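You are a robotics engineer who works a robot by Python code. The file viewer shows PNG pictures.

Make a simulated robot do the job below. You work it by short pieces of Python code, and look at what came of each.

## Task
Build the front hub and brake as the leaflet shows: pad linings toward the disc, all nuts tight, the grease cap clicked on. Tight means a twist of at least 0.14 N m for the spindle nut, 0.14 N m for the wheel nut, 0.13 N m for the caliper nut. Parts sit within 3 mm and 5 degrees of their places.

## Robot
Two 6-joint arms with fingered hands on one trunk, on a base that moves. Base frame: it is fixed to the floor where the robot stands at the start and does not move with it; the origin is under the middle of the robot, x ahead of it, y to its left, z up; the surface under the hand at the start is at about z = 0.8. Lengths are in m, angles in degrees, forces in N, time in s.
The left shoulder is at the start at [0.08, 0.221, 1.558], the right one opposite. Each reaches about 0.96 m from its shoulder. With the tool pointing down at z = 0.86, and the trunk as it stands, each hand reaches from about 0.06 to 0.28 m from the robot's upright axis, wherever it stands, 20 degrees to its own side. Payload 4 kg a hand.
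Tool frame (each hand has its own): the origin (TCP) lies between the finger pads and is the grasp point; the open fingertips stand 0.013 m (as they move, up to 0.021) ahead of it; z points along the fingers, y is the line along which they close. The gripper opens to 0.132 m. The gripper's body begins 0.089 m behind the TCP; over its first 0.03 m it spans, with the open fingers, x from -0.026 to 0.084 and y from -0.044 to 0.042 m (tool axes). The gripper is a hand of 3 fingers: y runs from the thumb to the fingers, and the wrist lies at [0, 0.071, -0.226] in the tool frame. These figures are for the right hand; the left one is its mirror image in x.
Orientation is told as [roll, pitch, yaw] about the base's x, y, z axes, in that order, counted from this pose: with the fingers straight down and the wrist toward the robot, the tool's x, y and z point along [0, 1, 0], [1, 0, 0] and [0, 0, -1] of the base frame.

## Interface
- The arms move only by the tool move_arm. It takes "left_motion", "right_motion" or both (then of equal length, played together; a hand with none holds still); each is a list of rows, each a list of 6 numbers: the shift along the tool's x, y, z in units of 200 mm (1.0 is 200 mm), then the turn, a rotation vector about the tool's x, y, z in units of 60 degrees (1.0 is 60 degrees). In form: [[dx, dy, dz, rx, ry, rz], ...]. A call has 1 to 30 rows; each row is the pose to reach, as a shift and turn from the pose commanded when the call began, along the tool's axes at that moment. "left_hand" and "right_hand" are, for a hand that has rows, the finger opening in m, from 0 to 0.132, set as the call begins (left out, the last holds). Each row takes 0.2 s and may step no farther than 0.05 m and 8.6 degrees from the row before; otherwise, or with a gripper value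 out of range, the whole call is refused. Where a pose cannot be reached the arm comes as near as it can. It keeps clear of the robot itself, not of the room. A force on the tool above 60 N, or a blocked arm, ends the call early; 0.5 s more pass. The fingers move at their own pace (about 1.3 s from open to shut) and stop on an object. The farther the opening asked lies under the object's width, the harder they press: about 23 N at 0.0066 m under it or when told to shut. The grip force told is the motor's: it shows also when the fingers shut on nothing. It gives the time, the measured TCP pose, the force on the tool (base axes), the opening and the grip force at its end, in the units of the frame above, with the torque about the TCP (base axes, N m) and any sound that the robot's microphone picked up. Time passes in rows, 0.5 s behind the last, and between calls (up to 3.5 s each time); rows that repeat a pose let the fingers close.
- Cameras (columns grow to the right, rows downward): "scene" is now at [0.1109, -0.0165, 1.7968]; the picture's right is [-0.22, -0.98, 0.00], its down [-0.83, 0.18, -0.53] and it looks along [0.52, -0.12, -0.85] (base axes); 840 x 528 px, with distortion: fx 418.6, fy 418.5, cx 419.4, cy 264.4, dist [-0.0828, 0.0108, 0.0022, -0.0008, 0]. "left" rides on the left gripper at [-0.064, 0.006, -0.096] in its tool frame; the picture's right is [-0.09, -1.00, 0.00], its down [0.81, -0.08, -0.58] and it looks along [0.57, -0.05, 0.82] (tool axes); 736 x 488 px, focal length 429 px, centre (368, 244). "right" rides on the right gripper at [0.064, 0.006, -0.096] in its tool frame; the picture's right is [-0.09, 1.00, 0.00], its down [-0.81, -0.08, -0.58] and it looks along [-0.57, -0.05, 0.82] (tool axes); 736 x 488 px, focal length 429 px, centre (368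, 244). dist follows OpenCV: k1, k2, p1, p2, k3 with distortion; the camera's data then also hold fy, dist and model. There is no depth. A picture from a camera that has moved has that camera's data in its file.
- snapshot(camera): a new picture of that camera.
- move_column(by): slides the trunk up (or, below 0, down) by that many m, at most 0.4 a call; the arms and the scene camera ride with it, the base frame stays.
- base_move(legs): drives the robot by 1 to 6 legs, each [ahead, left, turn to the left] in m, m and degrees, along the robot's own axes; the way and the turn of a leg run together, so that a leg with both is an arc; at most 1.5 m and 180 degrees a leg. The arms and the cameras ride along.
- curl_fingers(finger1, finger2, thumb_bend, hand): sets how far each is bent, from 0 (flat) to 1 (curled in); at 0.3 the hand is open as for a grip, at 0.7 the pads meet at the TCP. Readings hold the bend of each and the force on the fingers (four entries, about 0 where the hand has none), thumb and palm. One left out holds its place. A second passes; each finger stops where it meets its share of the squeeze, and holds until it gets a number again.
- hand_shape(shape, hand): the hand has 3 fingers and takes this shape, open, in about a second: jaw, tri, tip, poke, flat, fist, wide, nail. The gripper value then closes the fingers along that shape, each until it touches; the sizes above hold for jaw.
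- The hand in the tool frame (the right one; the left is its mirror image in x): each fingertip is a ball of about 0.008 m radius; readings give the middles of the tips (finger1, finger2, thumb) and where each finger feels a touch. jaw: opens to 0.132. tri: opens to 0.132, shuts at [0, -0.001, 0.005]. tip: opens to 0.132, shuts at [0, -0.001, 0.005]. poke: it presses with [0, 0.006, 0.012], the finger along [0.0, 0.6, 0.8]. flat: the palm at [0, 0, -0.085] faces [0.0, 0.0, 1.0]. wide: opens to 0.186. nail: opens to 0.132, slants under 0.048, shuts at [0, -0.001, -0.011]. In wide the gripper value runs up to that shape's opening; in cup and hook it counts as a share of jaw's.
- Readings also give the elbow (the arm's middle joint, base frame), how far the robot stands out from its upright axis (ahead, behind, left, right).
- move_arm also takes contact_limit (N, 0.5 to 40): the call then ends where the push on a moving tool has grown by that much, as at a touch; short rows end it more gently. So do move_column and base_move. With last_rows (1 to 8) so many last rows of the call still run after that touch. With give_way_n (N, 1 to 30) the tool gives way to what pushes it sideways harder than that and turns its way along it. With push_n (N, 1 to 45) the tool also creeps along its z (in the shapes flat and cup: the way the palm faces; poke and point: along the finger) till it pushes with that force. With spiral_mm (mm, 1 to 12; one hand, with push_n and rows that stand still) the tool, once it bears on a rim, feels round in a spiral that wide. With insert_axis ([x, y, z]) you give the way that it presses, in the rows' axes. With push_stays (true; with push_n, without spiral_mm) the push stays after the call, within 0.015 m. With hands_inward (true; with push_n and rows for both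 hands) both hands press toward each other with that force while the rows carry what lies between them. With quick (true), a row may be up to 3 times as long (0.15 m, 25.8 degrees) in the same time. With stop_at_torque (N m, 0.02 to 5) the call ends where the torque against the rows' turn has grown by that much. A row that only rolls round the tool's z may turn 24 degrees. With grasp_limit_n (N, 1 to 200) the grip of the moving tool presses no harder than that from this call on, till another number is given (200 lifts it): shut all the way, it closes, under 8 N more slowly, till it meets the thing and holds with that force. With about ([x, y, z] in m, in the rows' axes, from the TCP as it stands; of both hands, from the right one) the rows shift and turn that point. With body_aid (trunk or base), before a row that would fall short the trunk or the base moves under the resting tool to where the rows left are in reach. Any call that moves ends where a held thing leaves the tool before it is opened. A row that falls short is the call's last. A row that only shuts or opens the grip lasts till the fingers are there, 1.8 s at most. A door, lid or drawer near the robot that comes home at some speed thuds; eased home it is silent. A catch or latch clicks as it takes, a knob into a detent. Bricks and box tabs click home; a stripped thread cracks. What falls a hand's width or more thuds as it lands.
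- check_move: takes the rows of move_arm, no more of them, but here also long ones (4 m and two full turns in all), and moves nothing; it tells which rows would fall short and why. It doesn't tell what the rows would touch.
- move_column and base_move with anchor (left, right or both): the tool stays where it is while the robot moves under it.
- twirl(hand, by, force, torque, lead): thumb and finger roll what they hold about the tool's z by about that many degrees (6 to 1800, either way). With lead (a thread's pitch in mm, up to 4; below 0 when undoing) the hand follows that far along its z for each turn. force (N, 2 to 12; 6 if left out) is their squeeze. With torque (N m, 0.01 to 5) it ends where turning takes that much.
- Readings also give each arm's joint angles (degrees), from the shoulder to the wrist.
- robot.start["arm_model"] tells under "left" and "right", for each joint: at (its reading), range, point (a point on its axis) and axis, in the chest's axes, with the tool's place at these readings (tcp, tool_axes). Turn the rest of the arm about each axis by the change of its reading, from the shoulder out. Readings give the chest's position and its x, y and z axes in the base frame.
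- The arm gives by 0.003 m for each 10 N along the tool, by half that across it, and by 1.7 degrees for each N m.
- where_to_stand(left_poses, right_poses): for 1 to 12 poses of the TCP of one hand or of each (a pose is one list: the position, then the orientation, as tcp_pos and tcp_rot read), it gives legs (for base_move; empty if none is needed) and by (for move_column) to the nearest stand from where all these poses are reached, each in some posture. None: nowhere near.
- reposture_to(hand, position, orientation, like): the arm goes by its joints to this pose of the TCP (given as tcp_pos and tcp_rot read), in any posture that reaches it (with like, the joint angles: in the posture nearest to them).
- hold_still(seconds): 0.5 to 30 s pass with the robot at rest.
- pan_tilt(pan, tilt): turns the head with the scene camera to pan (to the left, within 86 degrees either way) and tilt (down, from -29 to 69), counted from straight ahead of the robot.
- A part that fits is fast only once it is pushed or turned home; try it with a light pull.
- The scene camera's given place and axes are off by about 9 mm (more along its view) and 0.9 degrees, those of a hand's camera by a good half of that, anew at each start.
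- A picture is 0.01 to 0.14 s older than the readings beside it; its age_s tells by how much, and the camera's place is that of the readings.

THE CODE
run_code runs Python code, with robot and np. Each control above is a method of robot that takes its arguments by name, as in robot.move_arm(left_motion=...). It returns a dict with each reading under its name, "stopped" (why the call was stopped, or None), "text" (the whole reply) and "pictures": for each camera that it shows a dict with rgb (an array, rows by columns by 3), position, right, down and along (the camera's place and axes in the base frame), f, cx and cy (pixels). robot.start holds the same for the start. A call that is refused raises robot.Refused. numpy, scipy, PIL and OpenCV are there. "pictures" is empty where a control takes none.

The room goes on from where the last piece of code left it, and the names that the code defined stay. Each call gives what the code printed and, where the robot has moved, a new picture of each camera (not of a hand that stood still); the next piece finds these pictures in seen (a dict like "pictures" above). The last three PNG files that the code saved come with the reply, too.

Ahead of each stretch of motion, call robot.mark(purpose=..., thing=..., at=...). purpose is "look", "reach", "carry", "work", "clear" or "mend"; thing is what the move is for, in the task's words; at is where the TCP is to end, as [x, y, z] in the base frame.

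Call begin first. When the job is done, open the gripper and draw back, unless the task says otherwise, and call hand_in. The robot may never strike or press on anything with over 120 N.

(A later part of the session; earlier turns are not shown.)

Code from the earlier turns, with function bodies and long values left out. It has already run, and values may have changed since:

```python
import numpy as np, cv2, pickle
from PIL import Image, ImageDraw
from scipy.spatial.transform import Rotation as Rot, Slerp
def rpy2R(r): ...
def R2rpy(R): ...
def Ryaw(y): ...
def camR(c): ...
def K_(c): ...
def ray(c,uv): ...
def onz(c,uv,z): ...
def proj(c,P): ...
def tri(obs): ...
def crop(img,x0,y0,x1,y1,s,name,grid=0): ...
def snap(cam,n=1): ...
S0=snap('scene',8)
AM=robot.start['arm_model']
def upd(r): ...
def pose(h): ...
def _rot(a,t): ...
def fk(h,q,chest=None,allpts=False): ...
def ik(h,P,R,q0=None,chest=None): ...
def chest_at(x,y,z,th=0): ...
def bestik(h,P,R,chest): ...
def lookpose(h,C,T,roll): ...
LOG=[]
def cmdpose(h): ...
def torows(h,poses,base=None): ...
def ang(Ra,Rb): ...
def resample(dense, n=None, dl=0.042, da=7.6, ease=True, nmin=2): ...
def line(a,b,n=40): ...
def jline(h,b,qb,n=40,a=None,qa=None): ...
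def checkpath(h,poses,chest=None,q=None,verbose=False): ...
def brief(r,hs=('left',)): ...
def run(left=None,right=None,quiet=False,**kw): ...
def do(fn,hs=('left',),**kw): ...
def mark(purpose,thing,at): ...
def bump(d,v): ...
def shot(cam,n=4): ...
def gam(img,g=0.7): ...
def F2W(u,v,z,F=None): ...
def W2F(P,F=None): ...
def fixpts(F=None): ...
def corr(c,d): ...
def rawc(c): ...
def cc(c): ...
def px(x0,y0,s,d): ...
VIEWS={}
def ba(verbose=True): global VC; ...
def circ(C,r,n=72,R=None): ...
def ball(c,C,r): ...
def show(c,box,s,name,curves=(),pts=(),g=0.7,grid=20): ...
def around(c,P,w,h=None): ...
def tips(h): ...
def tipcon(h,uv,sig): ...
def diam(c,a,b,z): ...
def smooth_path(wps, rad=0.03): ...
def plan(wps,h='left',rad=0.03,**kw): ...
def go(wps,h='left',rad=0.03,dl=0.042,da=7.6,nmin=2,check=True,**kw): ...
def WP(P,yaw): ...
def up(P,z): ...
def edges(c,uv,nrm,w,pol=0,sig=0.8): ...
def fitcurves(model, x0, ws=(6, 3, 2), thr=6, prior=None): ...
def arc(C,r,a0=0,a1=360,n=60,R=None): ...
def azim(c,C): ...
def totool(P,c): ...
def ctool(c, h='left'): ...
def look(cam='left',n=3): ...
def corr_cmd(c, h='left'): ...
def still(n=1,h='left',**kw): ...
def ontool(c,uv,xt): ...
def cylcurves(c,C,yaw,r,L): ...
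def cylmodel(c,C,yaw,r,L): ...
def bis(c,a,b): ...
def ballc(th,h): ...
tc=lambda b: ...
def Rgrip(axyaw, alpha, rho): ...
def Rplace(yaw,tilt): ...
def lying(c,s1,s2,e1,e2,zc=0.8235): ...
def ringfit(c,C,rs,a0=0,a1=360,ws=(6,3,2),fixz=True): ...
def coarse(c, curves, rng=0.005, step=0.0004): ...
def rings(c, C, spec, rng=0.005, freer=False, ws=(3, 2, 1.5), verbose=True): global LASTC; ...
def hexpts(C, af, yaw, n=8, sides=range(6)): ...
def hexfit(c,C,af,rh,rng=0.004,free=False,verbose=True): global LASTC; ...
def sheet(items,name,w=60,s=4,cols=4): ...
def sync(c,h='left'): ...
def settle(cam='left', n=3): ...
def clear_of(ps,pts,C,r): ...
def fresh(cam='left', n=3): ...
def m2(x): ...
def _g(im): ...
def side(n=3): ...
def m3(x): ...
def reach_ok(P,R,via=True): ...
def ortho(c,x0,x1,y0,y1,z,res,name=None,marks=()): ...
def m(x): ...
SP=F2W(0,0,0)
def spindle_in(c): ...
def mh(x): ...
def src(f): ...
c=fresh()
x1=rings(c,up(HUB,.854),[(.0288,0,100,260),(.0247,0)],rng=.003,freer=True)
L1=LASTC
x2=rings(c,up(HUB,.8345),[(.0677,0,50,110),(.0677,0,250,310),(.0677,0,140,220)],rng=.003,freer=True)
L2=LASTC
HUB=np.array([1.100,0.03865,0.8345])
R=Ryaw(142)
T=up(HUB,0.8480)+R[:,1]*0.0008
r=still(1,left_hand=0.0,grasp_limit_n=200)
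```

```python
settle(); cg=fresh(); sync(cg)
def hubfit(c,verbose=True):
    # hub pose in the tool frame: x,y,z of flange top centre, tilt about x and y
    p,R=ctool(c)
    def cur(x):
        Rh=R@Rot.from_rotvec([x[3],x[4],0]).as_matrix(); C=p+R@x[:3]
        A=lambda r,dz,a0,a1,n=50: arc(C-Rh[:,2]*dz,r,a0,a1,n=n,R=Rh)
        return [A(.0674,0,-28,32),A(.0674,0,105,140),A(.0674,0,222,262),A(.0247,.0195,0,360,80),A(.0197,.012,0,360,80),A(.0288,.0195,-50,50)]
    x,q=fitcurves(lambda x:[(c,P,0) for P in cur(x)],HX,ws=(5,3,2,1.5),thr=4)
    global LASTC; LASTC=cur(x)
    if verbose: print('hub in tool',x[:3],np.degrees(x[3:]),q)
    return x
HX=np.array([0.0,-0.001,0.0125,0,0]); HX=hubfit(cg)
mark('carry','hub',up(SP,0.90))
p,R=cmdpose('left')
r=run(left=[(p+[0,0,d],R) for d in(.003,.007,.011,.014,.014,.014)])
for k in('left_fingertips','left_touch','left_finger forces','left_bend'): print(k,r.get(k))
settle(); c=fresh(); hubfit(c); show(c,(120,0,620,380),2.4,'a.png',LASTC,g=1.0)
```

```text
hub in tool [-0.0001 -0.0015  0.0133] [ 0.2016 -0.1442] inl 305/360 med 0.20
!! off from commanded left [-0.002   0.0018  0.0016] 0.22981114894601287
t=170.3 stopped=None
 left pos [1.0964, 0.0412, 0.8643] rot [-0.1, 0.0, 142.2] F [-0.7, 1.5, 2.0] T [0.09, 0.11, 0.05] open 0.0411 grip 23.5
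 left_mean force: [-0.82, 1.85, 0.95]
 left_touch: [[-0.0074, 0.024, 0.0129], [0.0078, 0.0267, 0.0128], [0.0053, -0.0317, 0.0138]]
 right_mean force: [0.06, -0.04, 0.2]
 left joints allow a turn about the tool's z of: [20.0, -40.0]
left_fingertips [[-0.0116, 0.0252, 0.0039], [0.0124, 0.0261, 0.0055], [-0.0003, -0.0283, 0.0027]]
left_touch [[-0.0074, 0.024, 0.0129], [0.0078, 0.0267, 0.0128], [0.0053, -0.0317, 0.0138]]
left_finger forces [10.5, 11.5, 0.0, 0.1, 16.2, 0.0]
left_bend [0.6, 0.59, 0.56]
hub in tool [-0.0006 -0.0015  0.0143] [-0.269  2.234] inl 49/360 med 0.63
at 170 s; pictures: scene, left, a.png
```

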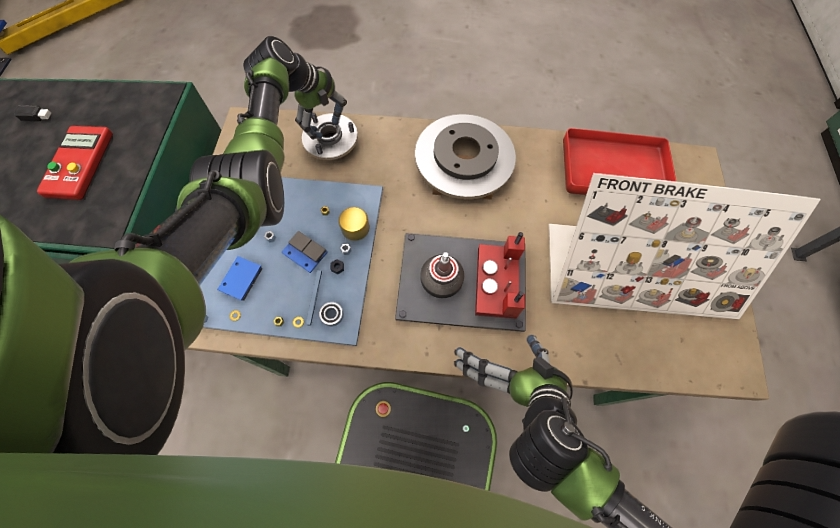

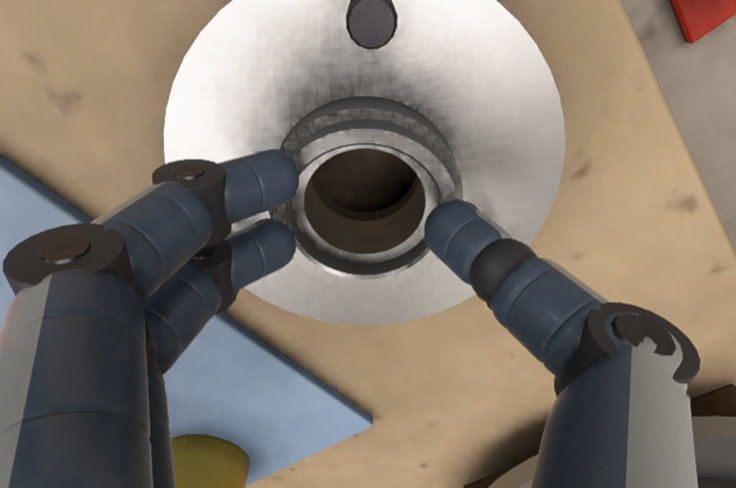

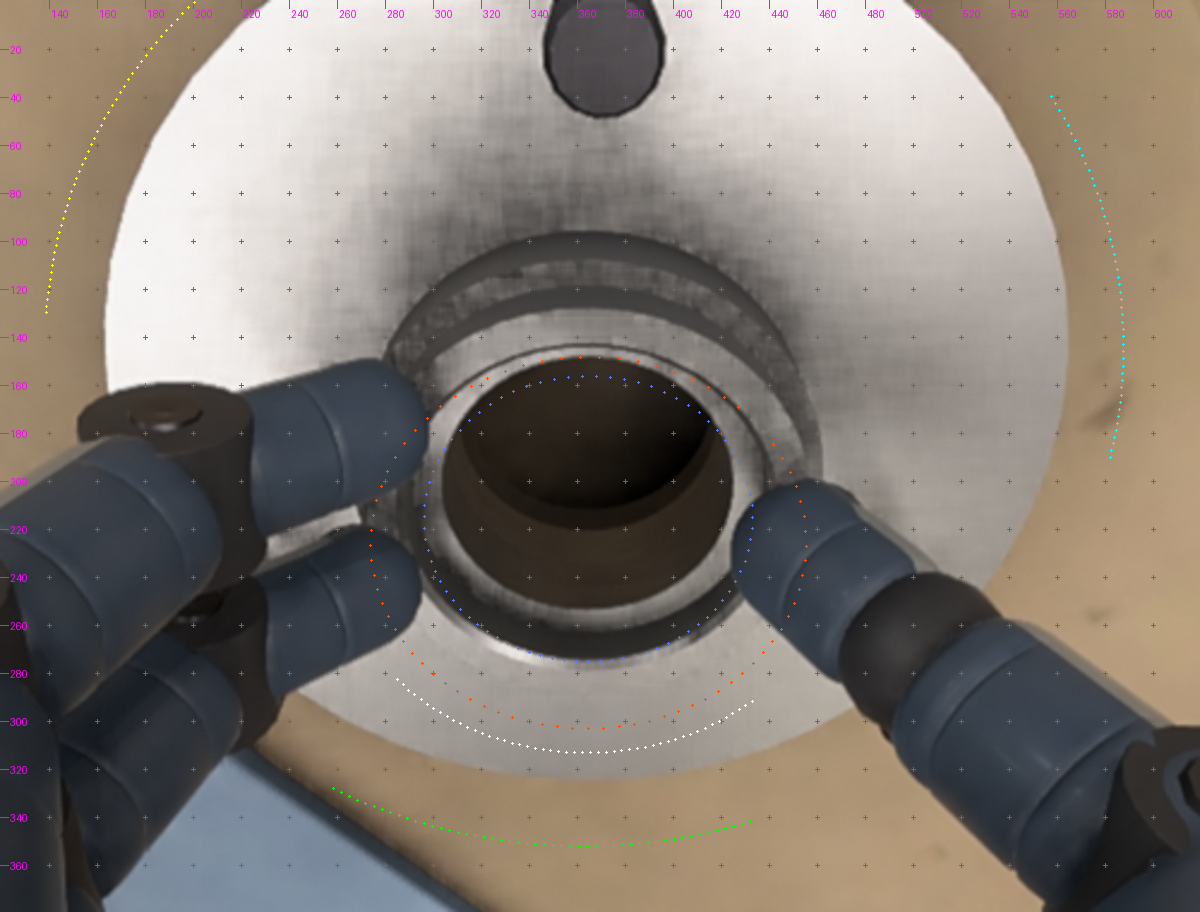

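```python
mark('mend','hub',up(HUB,0.823))
r=do('hand_shape',shape='wide',hand='left')
for k in('left_fingertips','left_touch','left_finger forces','left_bend'): print(k,r.get(k))
settle(); c=fresh(); sync(c); print(cmdpose('left')[0])
HX=np.array([0.0,-0.003,0.029,0,0]); x=hubfit(c); p,R=ctool(c); print(p+R@x[:3])
show(c,(0,0,736,488),1.8,'a.png',LASTC,g=.8,grid=50)
rc=fresh('right'); show(rc,around(rc,up(HUB,.88),70),7,'b.png',g=.6)
```

```text
t=171.2 stopped=None
 left pos [1.0964, 0.0387, 0.8626] rot [0.1, 0.0, 142.1] F [-0.2, 0.5, 0.0] T [0.03, -0.02, 0.02] open 0.1816 grip 0.1
left_fingertips [[-0.0121, 0.0937, -0.0058], [0.0119, 0.0989, -0.0101], [-0.0001, -0.0973, -0.0099]]
left_touch None
left_finger forces [0.0, 0.0, 0.1, 0.0, 0.1, 0.0]
left_bend [0.11, 0.06, 0.26]
[1.0965 0.0387 0.8636]
hub in tool [ 0.0012 -0.0013  0.0293] [-0.333   1.5263] inl 155/360 med 0.49
[1.0968 0.037  0.8343]
at 171 s; pictures: scene, left, a.png, b.png
```

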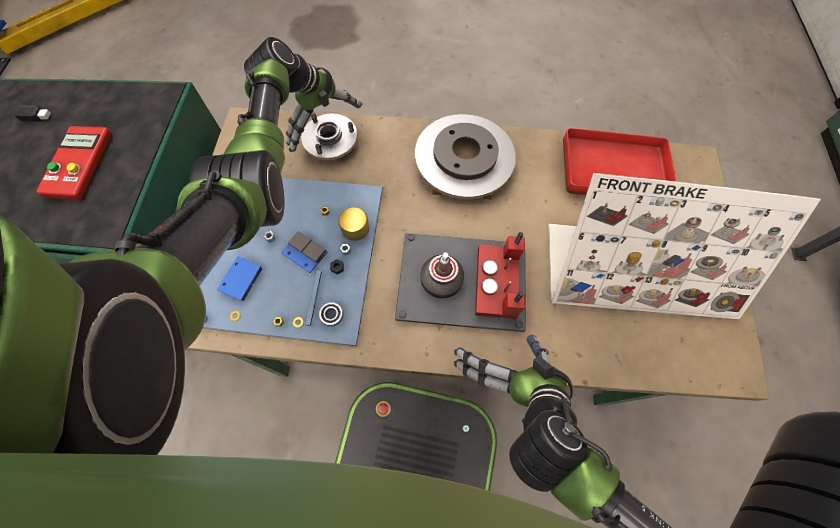

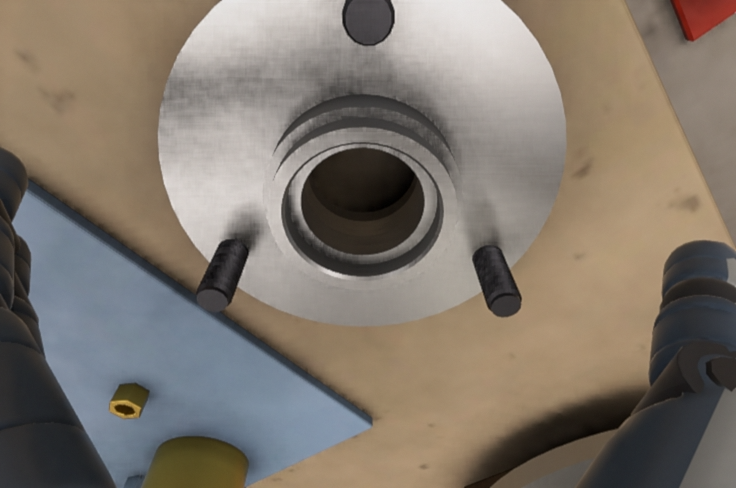

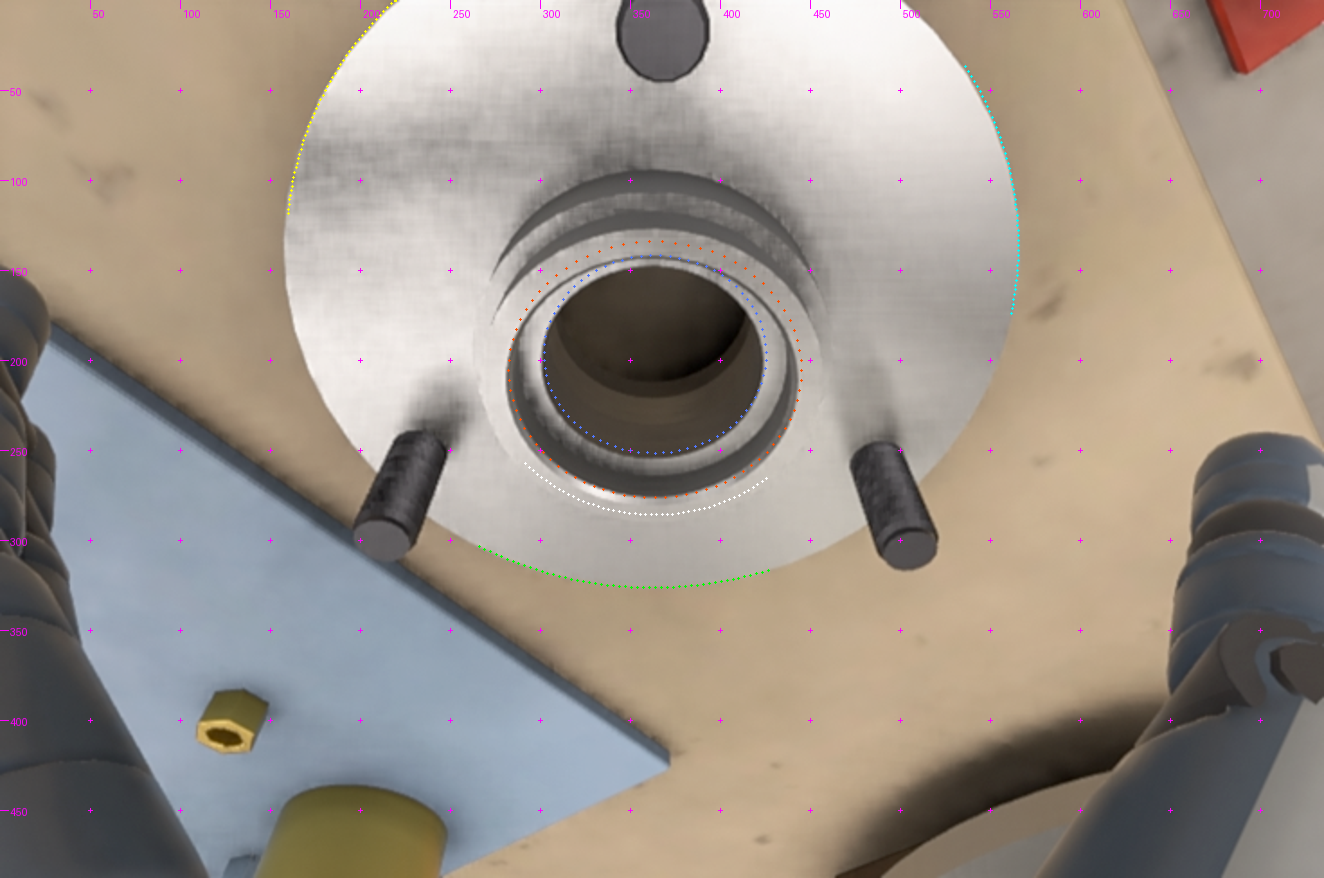

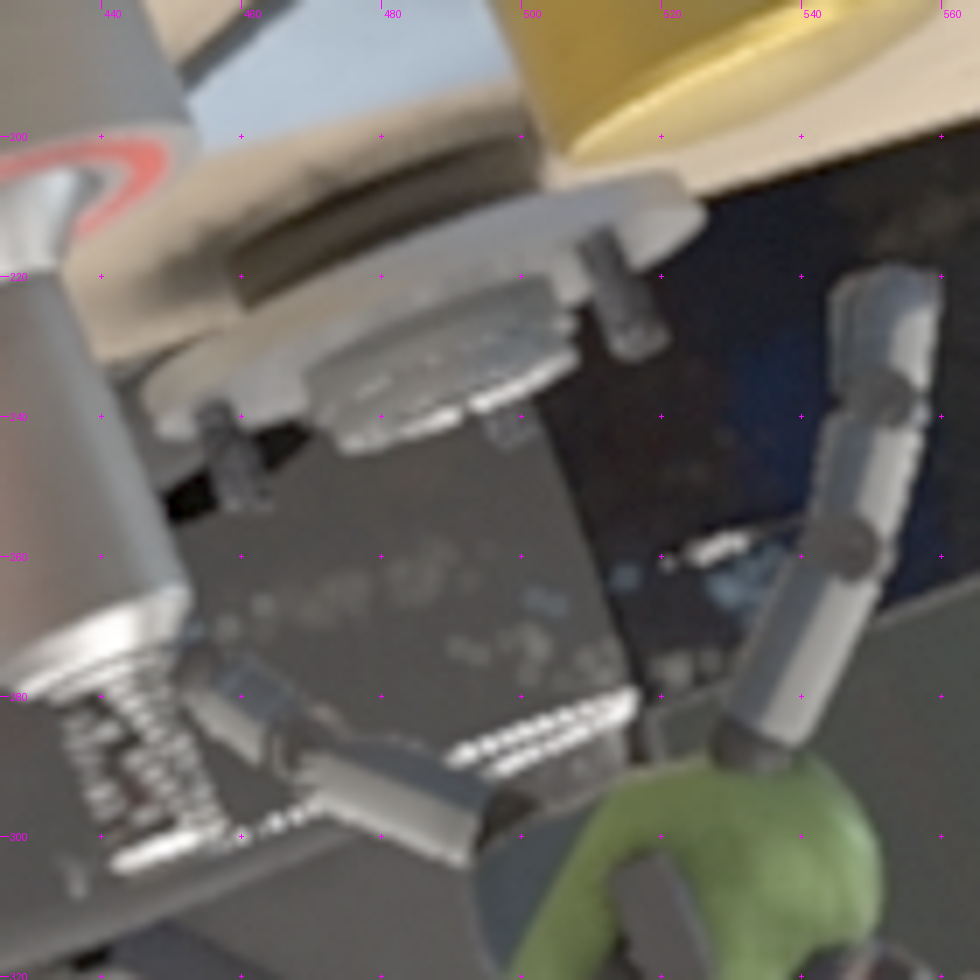

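```python
x1=rings(c,up(HUB,.854),[(.0288,0,100,260),(.0247,0)],rng=.005,freer=True); L1=LASTC
x2=rings(c,up(HUB,.8345),[(.0677,0,50,110),(.0677,0,250,310),(.0677,0,140,220)],rng=.005,freer=True); L2=LASTC
show(rc,(0,120,260,488),2.6,'a.png',g=.5,grid=20)
show(rc,(560,120,736,488),2.6,'b.png',g=.5,grid=20)
s=look('scene'); show(s,(440,320,600,440),7,'c.png',g=.7,grid=20)
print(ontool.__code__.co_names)
```

```text
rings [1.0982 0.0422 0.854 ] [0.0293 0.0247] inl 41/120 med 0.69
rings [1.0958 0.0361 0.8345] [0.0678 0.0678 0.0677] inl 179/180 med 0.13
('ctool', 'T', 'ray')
at 171 s; pictures: a.png, b.png, c.png
```

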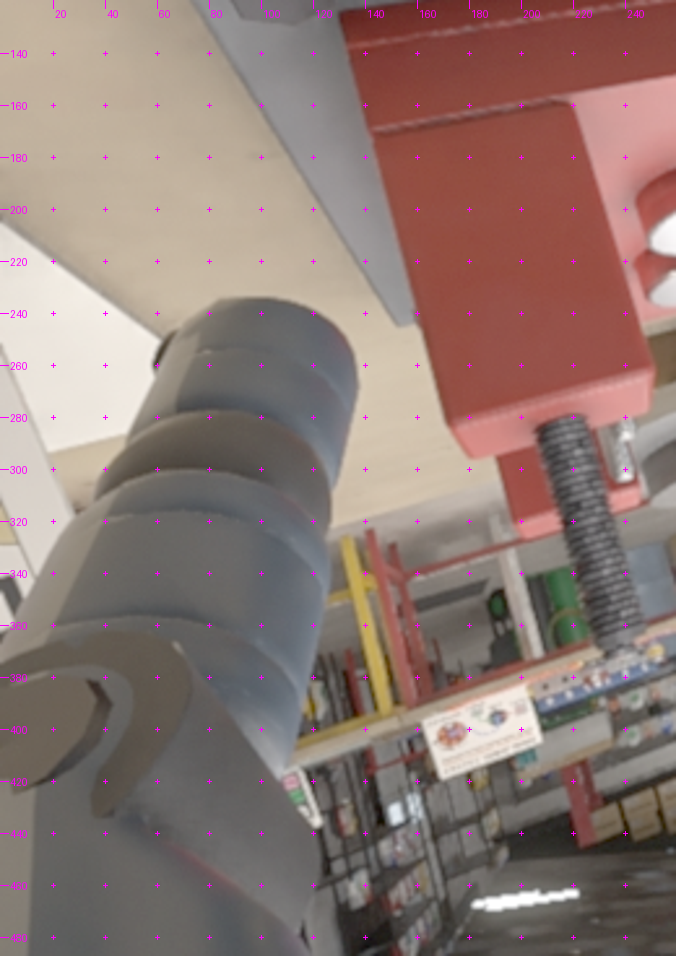

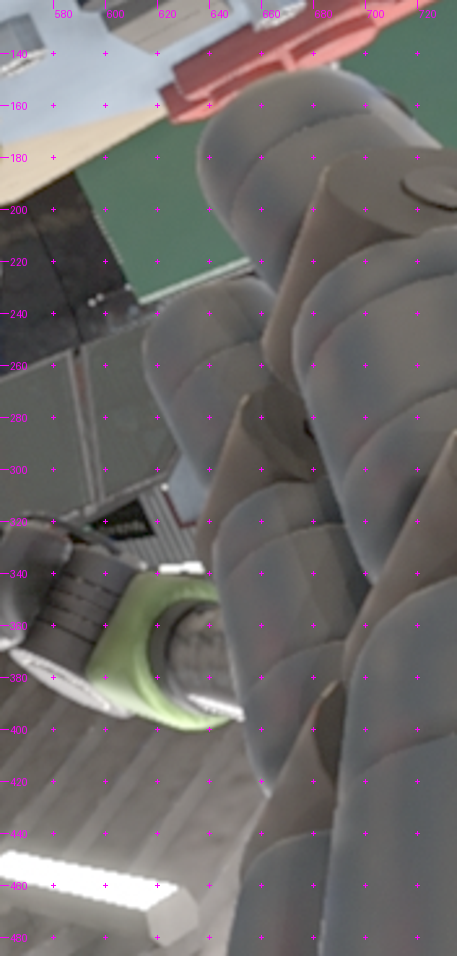

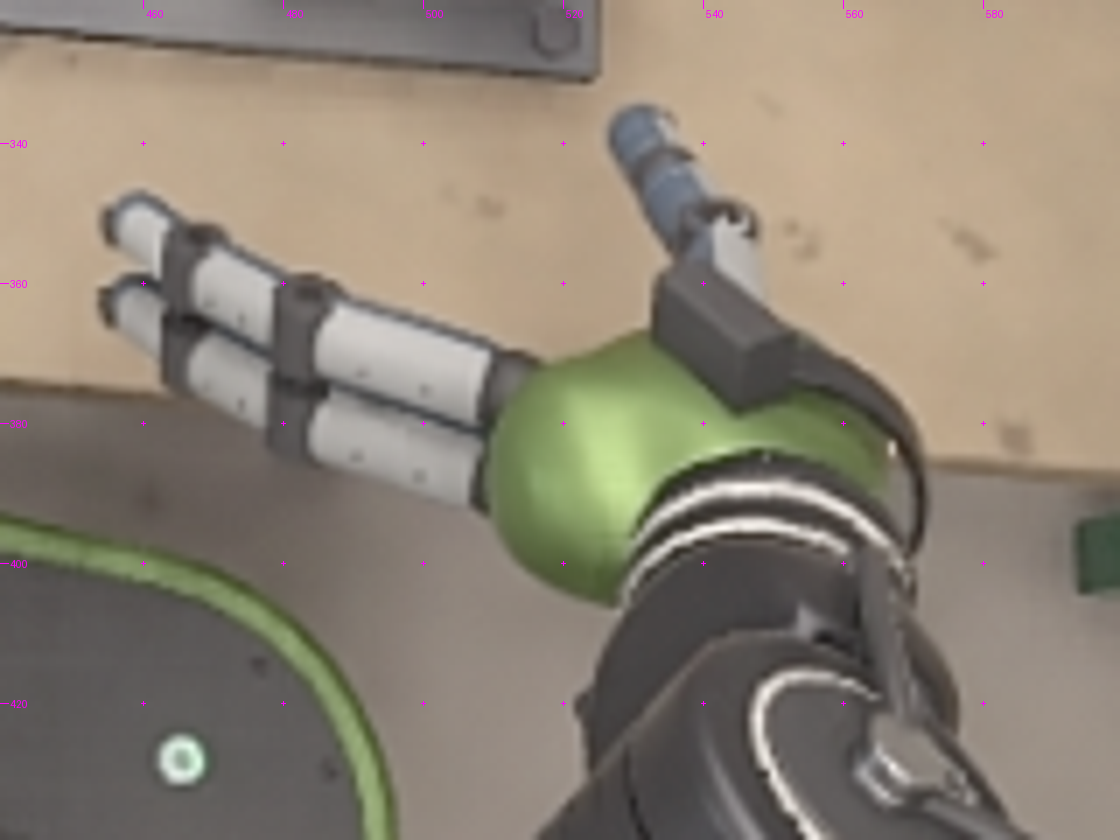

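```python
def ont(c,h,uv,xt):
    p,R=ctool(c,h); o=R.T@(c['position']-p); d=R.T@ray(c,uv)[0]; return o+d*(xt-o[0])/d[0]
print('R thumb', [ont(rc,'right',uv,xt) for uv,xt in(((102,268),0),((82,313),0),((12,400),0.011))])
print('R f1', [ont(rc,'right',uv,xt) for uv,xt in(((672,180),.012),((738,190),.022))])
print('R f2', [ont(rc,'right',uv,xt) for uv,xt in(((648,258),-.012),((690,283),-.002),((720,405),-.001))])
# left, tip shape, grip picture
print('L f', [ont(cg,'left',uv,xt) for uv,xt in(((240,175),-.012),((160,170),-.022),((38,255),-.023))])
print('L th', [ont(cg,'left',uv,xt) for uv,xt in(((495,228),0),((533,272),0),((672,340),-.011))])
print('L th wide', [ont(c,'left',uv,xt) for uv,xt in(((700,272),0),((700,315),0),((725,372),-.011))])
for r in LOG:
    if r.get('left_grip_force',0)>3 or 'left_mean force' in r: print(r['time'],r['left_tcp_pos'],r['left_opening'],r['left_grip_force'],r['left_force'],r.get('left_mean force'))
```

```text
R thumb [array([ 0.    , -0.0733,  0.0028]), array([ 0.    , -0.0686, -0.0151]), array([ 0.011 , -0.0561, -0.0474])]
R f1 [array([0.012 , 0.073 , 0.0035]), array([ 0.022 ,  0.0684, -0.0199])]
R f2 [array([-0.012 ,  0.0743,  0.0045]), array([-0.002 ,  0.0692, -0.0173]), array([-0.001 ,  0.0558, -0.0472])]
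L f [array([-0.012 ,  0.0335,  0.0038]), array([-0.022 ,  0.0454, -0.0159]), array([-0.023 ,  0.0511, -0.049 ])]
L th [array([ 0.    , -0.041 ,  0.0053]), array([ 0.    , -0.046 , -0.0151]), array([-0.011 , -0.0589, -0.0474])]
L th wide [array([ 0.    , -0.0955, -0.01  ]), array([ 0.    , -0.0837, -0.0277]), array([-0.011 , -0.0644, -0.0544])]
23.0 [0.9495, -0.0281, 0.836] 0.0231 9.1 [-0.1, -0.2, 0.5] [-0.1, -0.27, 0.1]
26.6 [0.9491, -0.0169, 0.875] 0.0723 4.6 [0.0, 0.3, -0.2] None
38.6 [0.9481, -0.033, 0.8283] 0.0226 15.2 [-0.4, -0.3, 0.1] [-0.09, 0.1, 0.07]
39.9 [0.9659, -0.031, 0.8292] 0.0226 15.0 [0.3, 0.4, -1.6] None
41.1 [0.9656, -0.0309, 0.8295] 0.0491 0.1 [0.8, -0.1, 0.4] [-0.1, 0.15, -0.32]
48.6 [0.9672, -0.0325, 0.8287] 0.0267 20.2 [-0.1, 0.4, 0.1] [-0.11, -0.08, -0.02]
51.8 [0.9624, -0.0298, 0.8311] 0.0266 19.9 [0.0, -0.3, -0.3] None
52.9 [0.9634, -0.0305, 0.8297] 0.0266 19.5 [-0.7, -0.4, -0.2] None
55.0 [0.9634, -0.0306, 0.8297] 0.0462 0.1 [-0.3, -0.6, -0.3] [0.13, 0.08, 0.27]
61.1 [0.9628, -0.0387, 0.8311] 0.0259 10.8 [0.5, 0.7, 0.1] [0.01, 0.12, 0.14]
72.6 [1.0158, -0.1321, 0.8203] 0.0283 20.4 [-0.7, 0.4, 0.0] [0.1, 0.01, -0.08]
77.0 [0.9621, -0.1671, 0.8255] 0.0282 19.9 [0.1, 0.3, -1.3] None
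78.3 [0.9625, -0.1688, 0.8215] 0.0285 19.8 [-0.5, 0.3, -1.1] None
79.6 [0.9621, -0.1678, 0.8224] 0.0479 0.1 [0.1, -0.4, -0.4] [0.05, 0.12, -0.14]
85.1 [0.9587, -0.1742, 0.8186] 0.025 20.1 [0.1, -0.1, 0.2] [-0.05, 0.2, 0.19]
85.9 [0.9598, -0.1742, 0.826] 0.025 19.8 [0.6, 0.1, -1.2] None
90.0 [0.8363, -0.4062, 0.8637] 0.025 20.3 [-0.6, -0.8, -0.7] None
91.0 [0.8375, -0.4027, 0.8522] 0.025 20.4 [0.0, -0.6, -0.6] None
92.6 [0.8365, -0.4033, 0.8513] 0.0248 19.9 [-1.5, 0.2, -0.1] None
93.7 [0.8377, -0.4017, 0.8483] 0.0248 19.7 [-0.7, 1.6, 4.7] [-1.55, -0.83, 1.14]
104.3 [0.7224, 0.2212, 0.8272] 0.0263 19.9 [-0.3, -0.2, 0.4] [-0.23, -0.24, 0.22]
111.1 [0.7938, -0.4088, 0.8616] 0.026 20.1 [-0.2, -0.4, -1.7] None
112.0 [0.7943, -0.4093, 0.8541] 0.026 20.0 [-0.5, -0.2, -1.1] None
113.3 [0.7955, -0.4099, 0.8483] 0.0263 20.4 [-0.3, 1.8, 5.4] [0.17, 0.55, 1.78]
122.2 [0.7007, -0.0018, 0.8167] 0.0624 0.0 [0.1, 0.1, 1.6] [0.17, -0.04, 0.17]
126.6 [0.7026, 0.0006, 0.8137] 0.0038 5.9 [-0.3, -0.4, 3.6] [-0.15, -0.2, 1.64]
128.6 [0.6956, 0.0073, 0.8515] 0.0001 5.7 [0.6, 1.2, -0.1] None
132.4 [0.6943, 0.0033, 0.8221] 0.0596 0.1 [-0.3, -0.3, 4.6] [-0.19, 0.15, 1.62]
133.7 [0.6945, 0.0035, 0.8219] 0.0472 7.7 [-0.6, 1.0, 4.1] [-0.04, 0.1, 4.53]
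134.8 [0.6969, 0.0025, 0.8354] 0.0454 7.7 [-0.3, -0.5, -0.1] None
138.6 [0.802, -0.3092, 0.9554] 0.0453 7.8 [-0.5, 0.0, -0.7] None
139.9 [0.803, -0.3104, 0.8888] 0.0443 7.5 [-0.4, -0.5, -0.8] None
142.6 [0.8021, -0.3079, 0.8538] 0.0443 7.6 [-0.1, -0.6, -0.5] None
149.6 [0.8957, 0.0635, 0.8222] 0.0509 19.6 [0.4, 0.6, 1.7] [-0.25, 0.38, 1.42]
150.6 [0.8973, 0.0636, 0.8338] 0.0507 19.5 [-0.5, 0.5, -2.0] None
155.2 [0.8029, -0.3073, 0.9566] 0.0505 20.5 [0.6, -0.4, -2.3] None
156.8 [0.8029, -0.3086, 0.89] 0.0505 19.9 [-0.1, -0.1, -1.6] None
159.5 [0.8011, -0.3093, 0.8627] 0.0503 20.2 [1.5, 0.4, 0.5] None
168.9 [1.0996, 0.0398, 0.8467] 0.0556 23.7 [0.9, 0.4, 0.6] [0.52, 0.09, -0.09]
170.3 [1.0964, 0.0412, 0.8643] 0.0411 23.5 [-0.7, 1.5, 2.0] [-0.82, 1.85, 0.95]
at 171 s; pictures: none, as the robot has not moved
```

```python
HUB=np.array([1.0958,0.0361,0.8345])
for h in('left','right'):
    m=AM[h]; print(h); 
    for k in m: print(' ',k,np.round(np.array(m[k]),3).tolist())
s=look('scene',4); S1=s
Image.fromarray(np.clip(gam(s['rgb']),0,255).astype(np.uint8)).resize((1680,1056),Image.BICUBIC).save('b.png')
show(s,(160,280,500,500),4,'a.png',g=.6)
show(s,(520,100,840,420),3.5,'c.png',g=.8)
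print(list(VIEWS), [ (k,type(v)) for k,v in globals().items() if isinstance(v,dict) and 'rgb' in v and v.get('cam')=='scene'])
```

```text
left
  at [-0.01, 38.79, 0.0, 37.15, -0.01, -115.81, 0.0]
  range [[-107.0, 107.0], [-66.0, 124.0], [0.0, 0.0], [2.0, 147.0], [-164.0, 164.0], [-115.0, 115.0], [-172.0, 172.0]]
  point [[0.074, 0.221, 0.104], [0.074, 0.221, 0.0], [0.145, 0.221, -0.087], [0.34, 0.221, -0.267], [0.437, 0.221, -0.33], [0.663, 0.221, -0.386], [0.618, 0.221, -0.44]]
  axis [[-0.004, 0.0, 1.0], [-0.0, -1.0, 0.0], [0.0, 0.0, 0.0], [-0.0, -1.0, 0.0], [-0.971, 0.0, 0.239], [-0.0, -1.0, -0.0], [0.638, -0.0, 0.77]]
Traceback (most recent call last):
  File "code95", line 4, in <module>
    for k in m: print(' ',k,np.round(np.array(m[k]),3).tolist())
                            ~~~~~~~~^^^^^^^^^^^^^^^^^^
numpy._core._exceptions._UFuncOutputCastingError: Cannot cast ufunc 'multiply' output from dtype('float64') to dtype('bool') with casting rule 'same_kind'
at 171 s; pictures: none, as the robot has not moved
```

```python
for h in('left','right'):
    m=AM[h]; print(h); 
    for k in m: print(' ',k,m[k])
s=look('scene',4); S1=s
show(s,(160,280,500,500),4,'a.png',g=.6)
show(s,(520,100,840,420),3.5,'c.png',g=.8)
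show(s,(280,90,540,230),5,'b.png',g=.8)
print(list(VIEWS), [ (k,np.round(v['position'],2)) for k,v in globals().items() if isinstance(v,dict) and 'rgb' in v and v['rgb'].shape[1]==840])
```

```text
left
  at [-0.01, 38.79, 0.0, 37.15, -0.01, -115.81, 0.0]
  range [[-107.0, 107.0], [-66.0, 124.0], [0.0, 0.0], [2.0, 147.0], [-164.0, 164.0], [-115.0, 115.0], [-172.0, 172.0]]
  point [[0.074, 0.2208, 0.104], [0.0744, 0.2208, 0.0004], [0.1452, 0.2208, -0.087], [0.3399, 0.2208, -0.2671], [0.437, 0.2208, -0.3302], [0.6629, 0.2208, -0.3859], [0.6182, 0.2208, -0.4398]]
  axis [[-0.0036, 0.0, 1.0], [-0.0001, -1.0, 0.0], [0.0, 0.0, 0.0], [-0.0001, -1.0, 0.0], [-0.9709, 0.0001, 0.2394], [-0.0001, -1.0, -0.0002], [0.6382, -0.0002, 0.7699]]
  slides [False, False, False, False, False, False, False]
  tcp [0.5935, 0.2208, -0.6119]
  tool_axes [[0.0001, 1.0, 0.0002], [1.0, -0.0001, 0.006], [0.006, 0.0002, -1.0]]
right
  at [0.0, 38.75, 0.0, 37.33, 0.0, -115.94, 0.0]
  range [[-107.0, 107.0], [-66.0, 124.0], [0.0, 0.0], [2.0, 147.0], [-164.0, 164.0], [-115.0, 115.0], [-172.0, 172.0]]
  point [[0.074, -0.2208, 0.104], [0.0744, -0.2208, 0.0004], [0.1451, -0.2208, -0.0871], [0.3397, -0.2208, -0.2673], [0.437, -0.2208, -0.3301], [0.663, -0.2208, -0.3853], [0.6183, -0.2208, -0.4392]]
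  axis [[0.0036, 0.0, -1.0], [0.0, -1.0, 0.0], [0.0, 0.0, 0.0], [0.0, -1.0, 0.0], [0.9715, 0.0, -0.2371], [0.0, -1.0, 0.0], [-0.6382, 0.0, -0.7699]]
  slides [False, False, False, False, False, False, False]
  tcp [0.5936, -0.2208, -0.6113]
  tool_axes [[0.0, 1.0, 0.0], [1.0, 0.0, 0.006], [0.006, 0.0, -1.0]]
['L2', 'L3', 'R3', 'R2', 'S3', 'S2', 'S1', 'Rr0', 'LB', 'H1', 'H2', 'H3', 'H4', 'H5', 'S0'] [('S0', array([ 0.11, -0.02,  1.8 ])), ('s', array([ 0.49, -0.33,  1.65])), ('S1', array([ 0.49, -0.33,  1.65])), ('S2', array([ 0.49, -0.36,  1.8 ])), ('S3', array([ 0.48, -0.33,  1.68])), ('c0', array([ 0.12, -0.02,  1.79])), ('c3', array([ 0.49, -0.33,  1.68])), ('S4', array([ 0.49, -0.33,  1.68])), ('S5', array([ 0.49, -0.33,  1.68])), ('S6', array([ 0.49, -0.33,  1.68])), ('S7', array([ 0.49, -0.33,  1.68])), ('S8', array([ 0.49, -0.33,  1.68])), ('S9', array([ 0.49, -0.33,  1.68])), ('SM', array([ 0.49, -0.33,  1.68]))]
at 171 s; pictures: a.png, c.png, b.png
```

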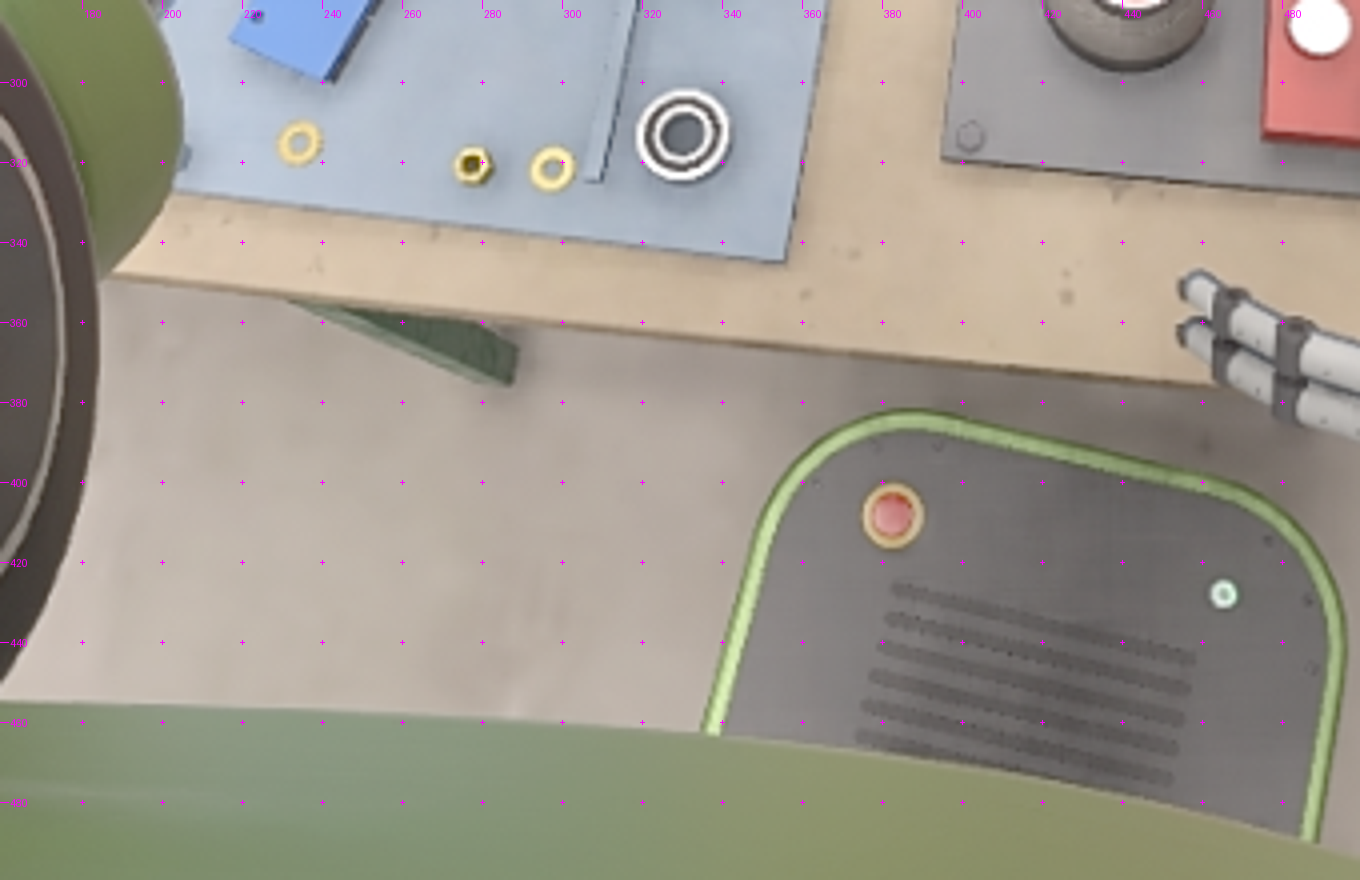

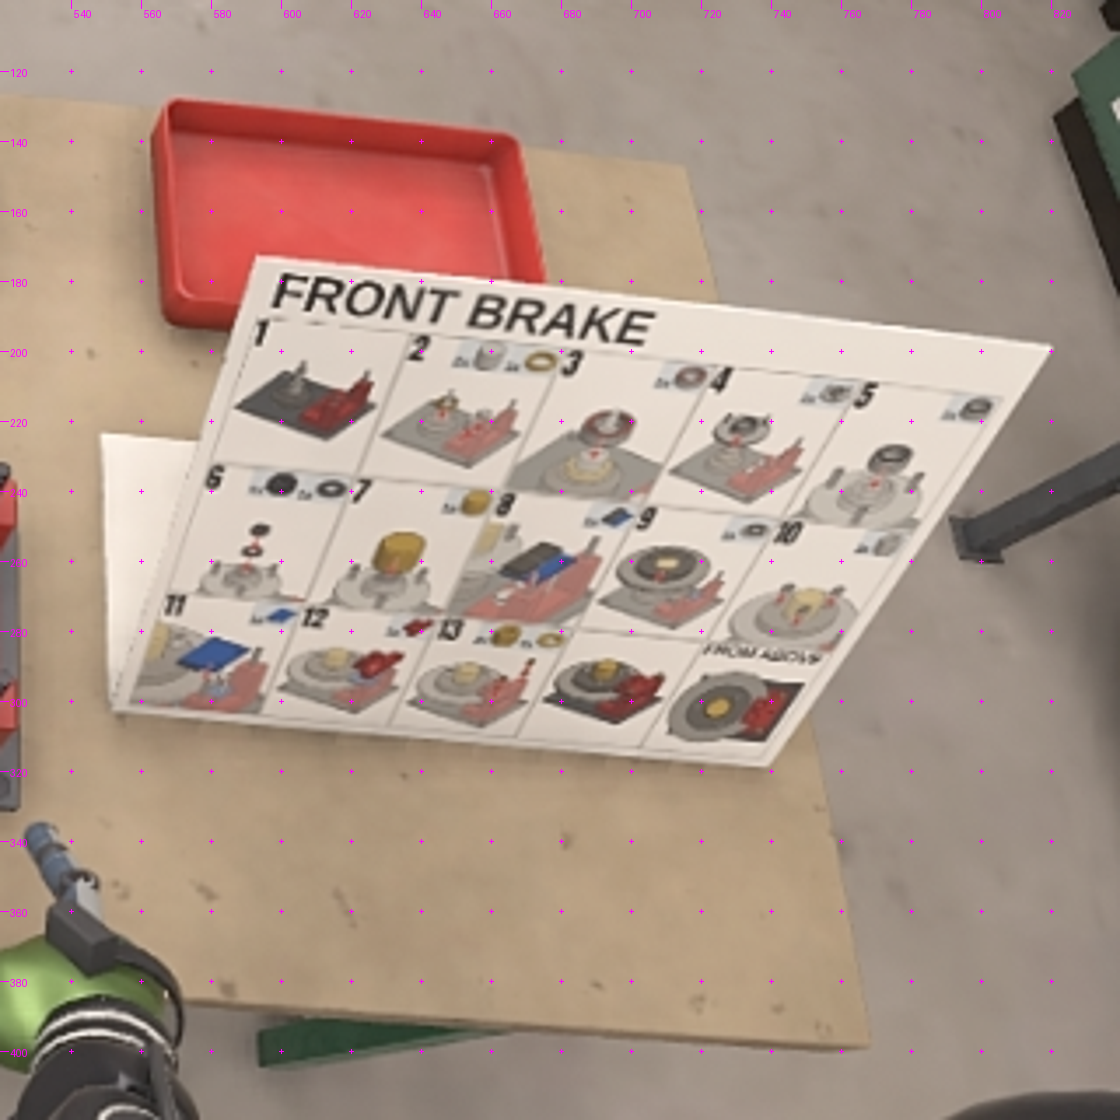

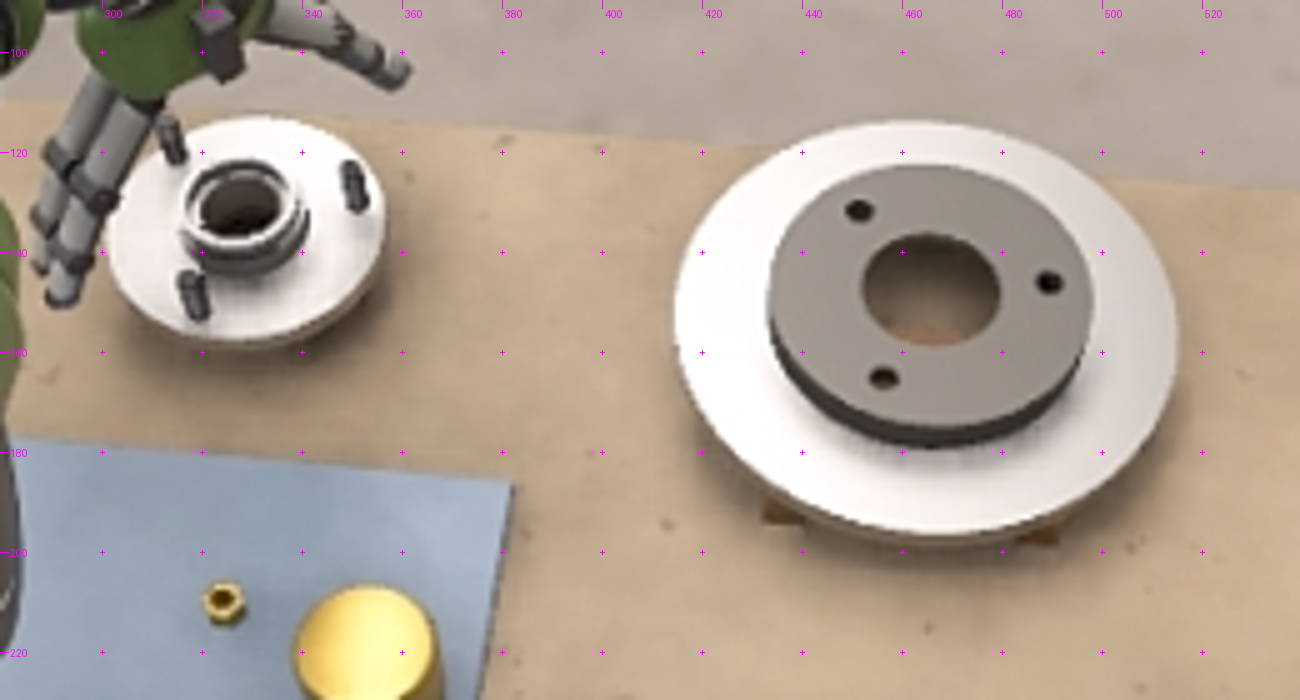

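```python
print('table front',onz(s,[(188,348),(460,375),(768,398)],.8),'far',onz(s,[(715,147),(380,116),(232,108)],.8))
print('leg L foot',onz(s,[(288,376),(289,365)],0),'leg R',onz(s,[(594,404),(594,394)],0))
print('base top',onz(s,[(387,381),(465,397),(497,440),(347,415)],.25),onz(s,[(387,381),(465,397),(497,440),(347,415)],.3))
print('leaflet foot',onz(s,[(551,302),(549,223.5),(738,318)],.803))
print('mat',onz(s,[(356,345),(382,186)],.808))
print('tray',onz(s,[(566,191),(563,140),(569,128),(667,138)],.82))
print('cab',onz(s,[(192,80),(122,255),(0,243)],.92))
Sc=VC['S0'] if 'S0' in VC else cc(S0)
Image.fromarray(np.clip(gam(Sc['rgb']),0,255).astype(np.uint8)).resize((1680,1056),Image.BICUBIC).save('a.png')
rc=fresh('right',4)
DC=np.array([1.1175,-0.2982,0.857])
show(rc,(225,215,405,335),7,'b.png',[circ(up(DC,z),r) for r,z in((.1195,.822),(.1195,.834),(.075,.857))],g=.6)
show(rc,(430,180,550,270),10,'c.png',[circ(up(HUB,z),r) for r,z in((.0677,.8345),(.0677,.8245),(.04,.80))],g=.6)
```

```text
table front [[ 0.5346  0.1712  0.8   ]
 [ 0.6128 -0.3867  0.8   ]
 [ 0.7017 -1.0273  0.8   ]] far [[ 1.3339 -0.9405  0.8   ]
 [ 1.2094 -0.06    0.8   ]
 [ 1.1525  0.3358  0.8   ]]
leg L foot [[0.5731 0.205  0.    ]
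 [0.6141 0.2151 0.    ]] leg R [[ 0.7349 -0.9689  0.    ]
 [ 0.7724 -0.9655  0.    ]]
base top [[ 0.6209 -0.1969  0.25  ]
 [ 0.6287 -0.4547  0.25  ]
 [ 0.5222 -0.5781  0.25  ]
 [ 0.4887 -0.0997  0.25  ]] [[ 0.6162 -0.2015  0.3   ]
 [ 0.6236 -0.4501  0.3   ]
 [ 0.521  -0.5691  0.3   ]
 [ 0.4887 -0.1078  0.3   ]]
leaflet foot [[ 0.805  -0.5474  0.803 ]
 [ 0.9928 -0.5225  0.803 ]
 [ 0.8626 -0.9651  0.803 ]]
mat [[ 0.6223 -0.1697  0.808 ]
 [ 0.9978 -0.1234  0.808 ]]
tray [[ 1.0789 -0.5493  0.82  ]
 [ 1.2281 -0.5295  0.82  ]
 [ 1.2707 -0.5416  0.82  ]
 [ 1.3074 -0.797   0.82  ]]
cab [[1.1224 0.3784 0.92  ]
 [0.6647 0.3126 0.92  ]
 [0.6278 0.5992 0.92  ]]
at 171 s; pictures: a.png, b.png, c.png
```

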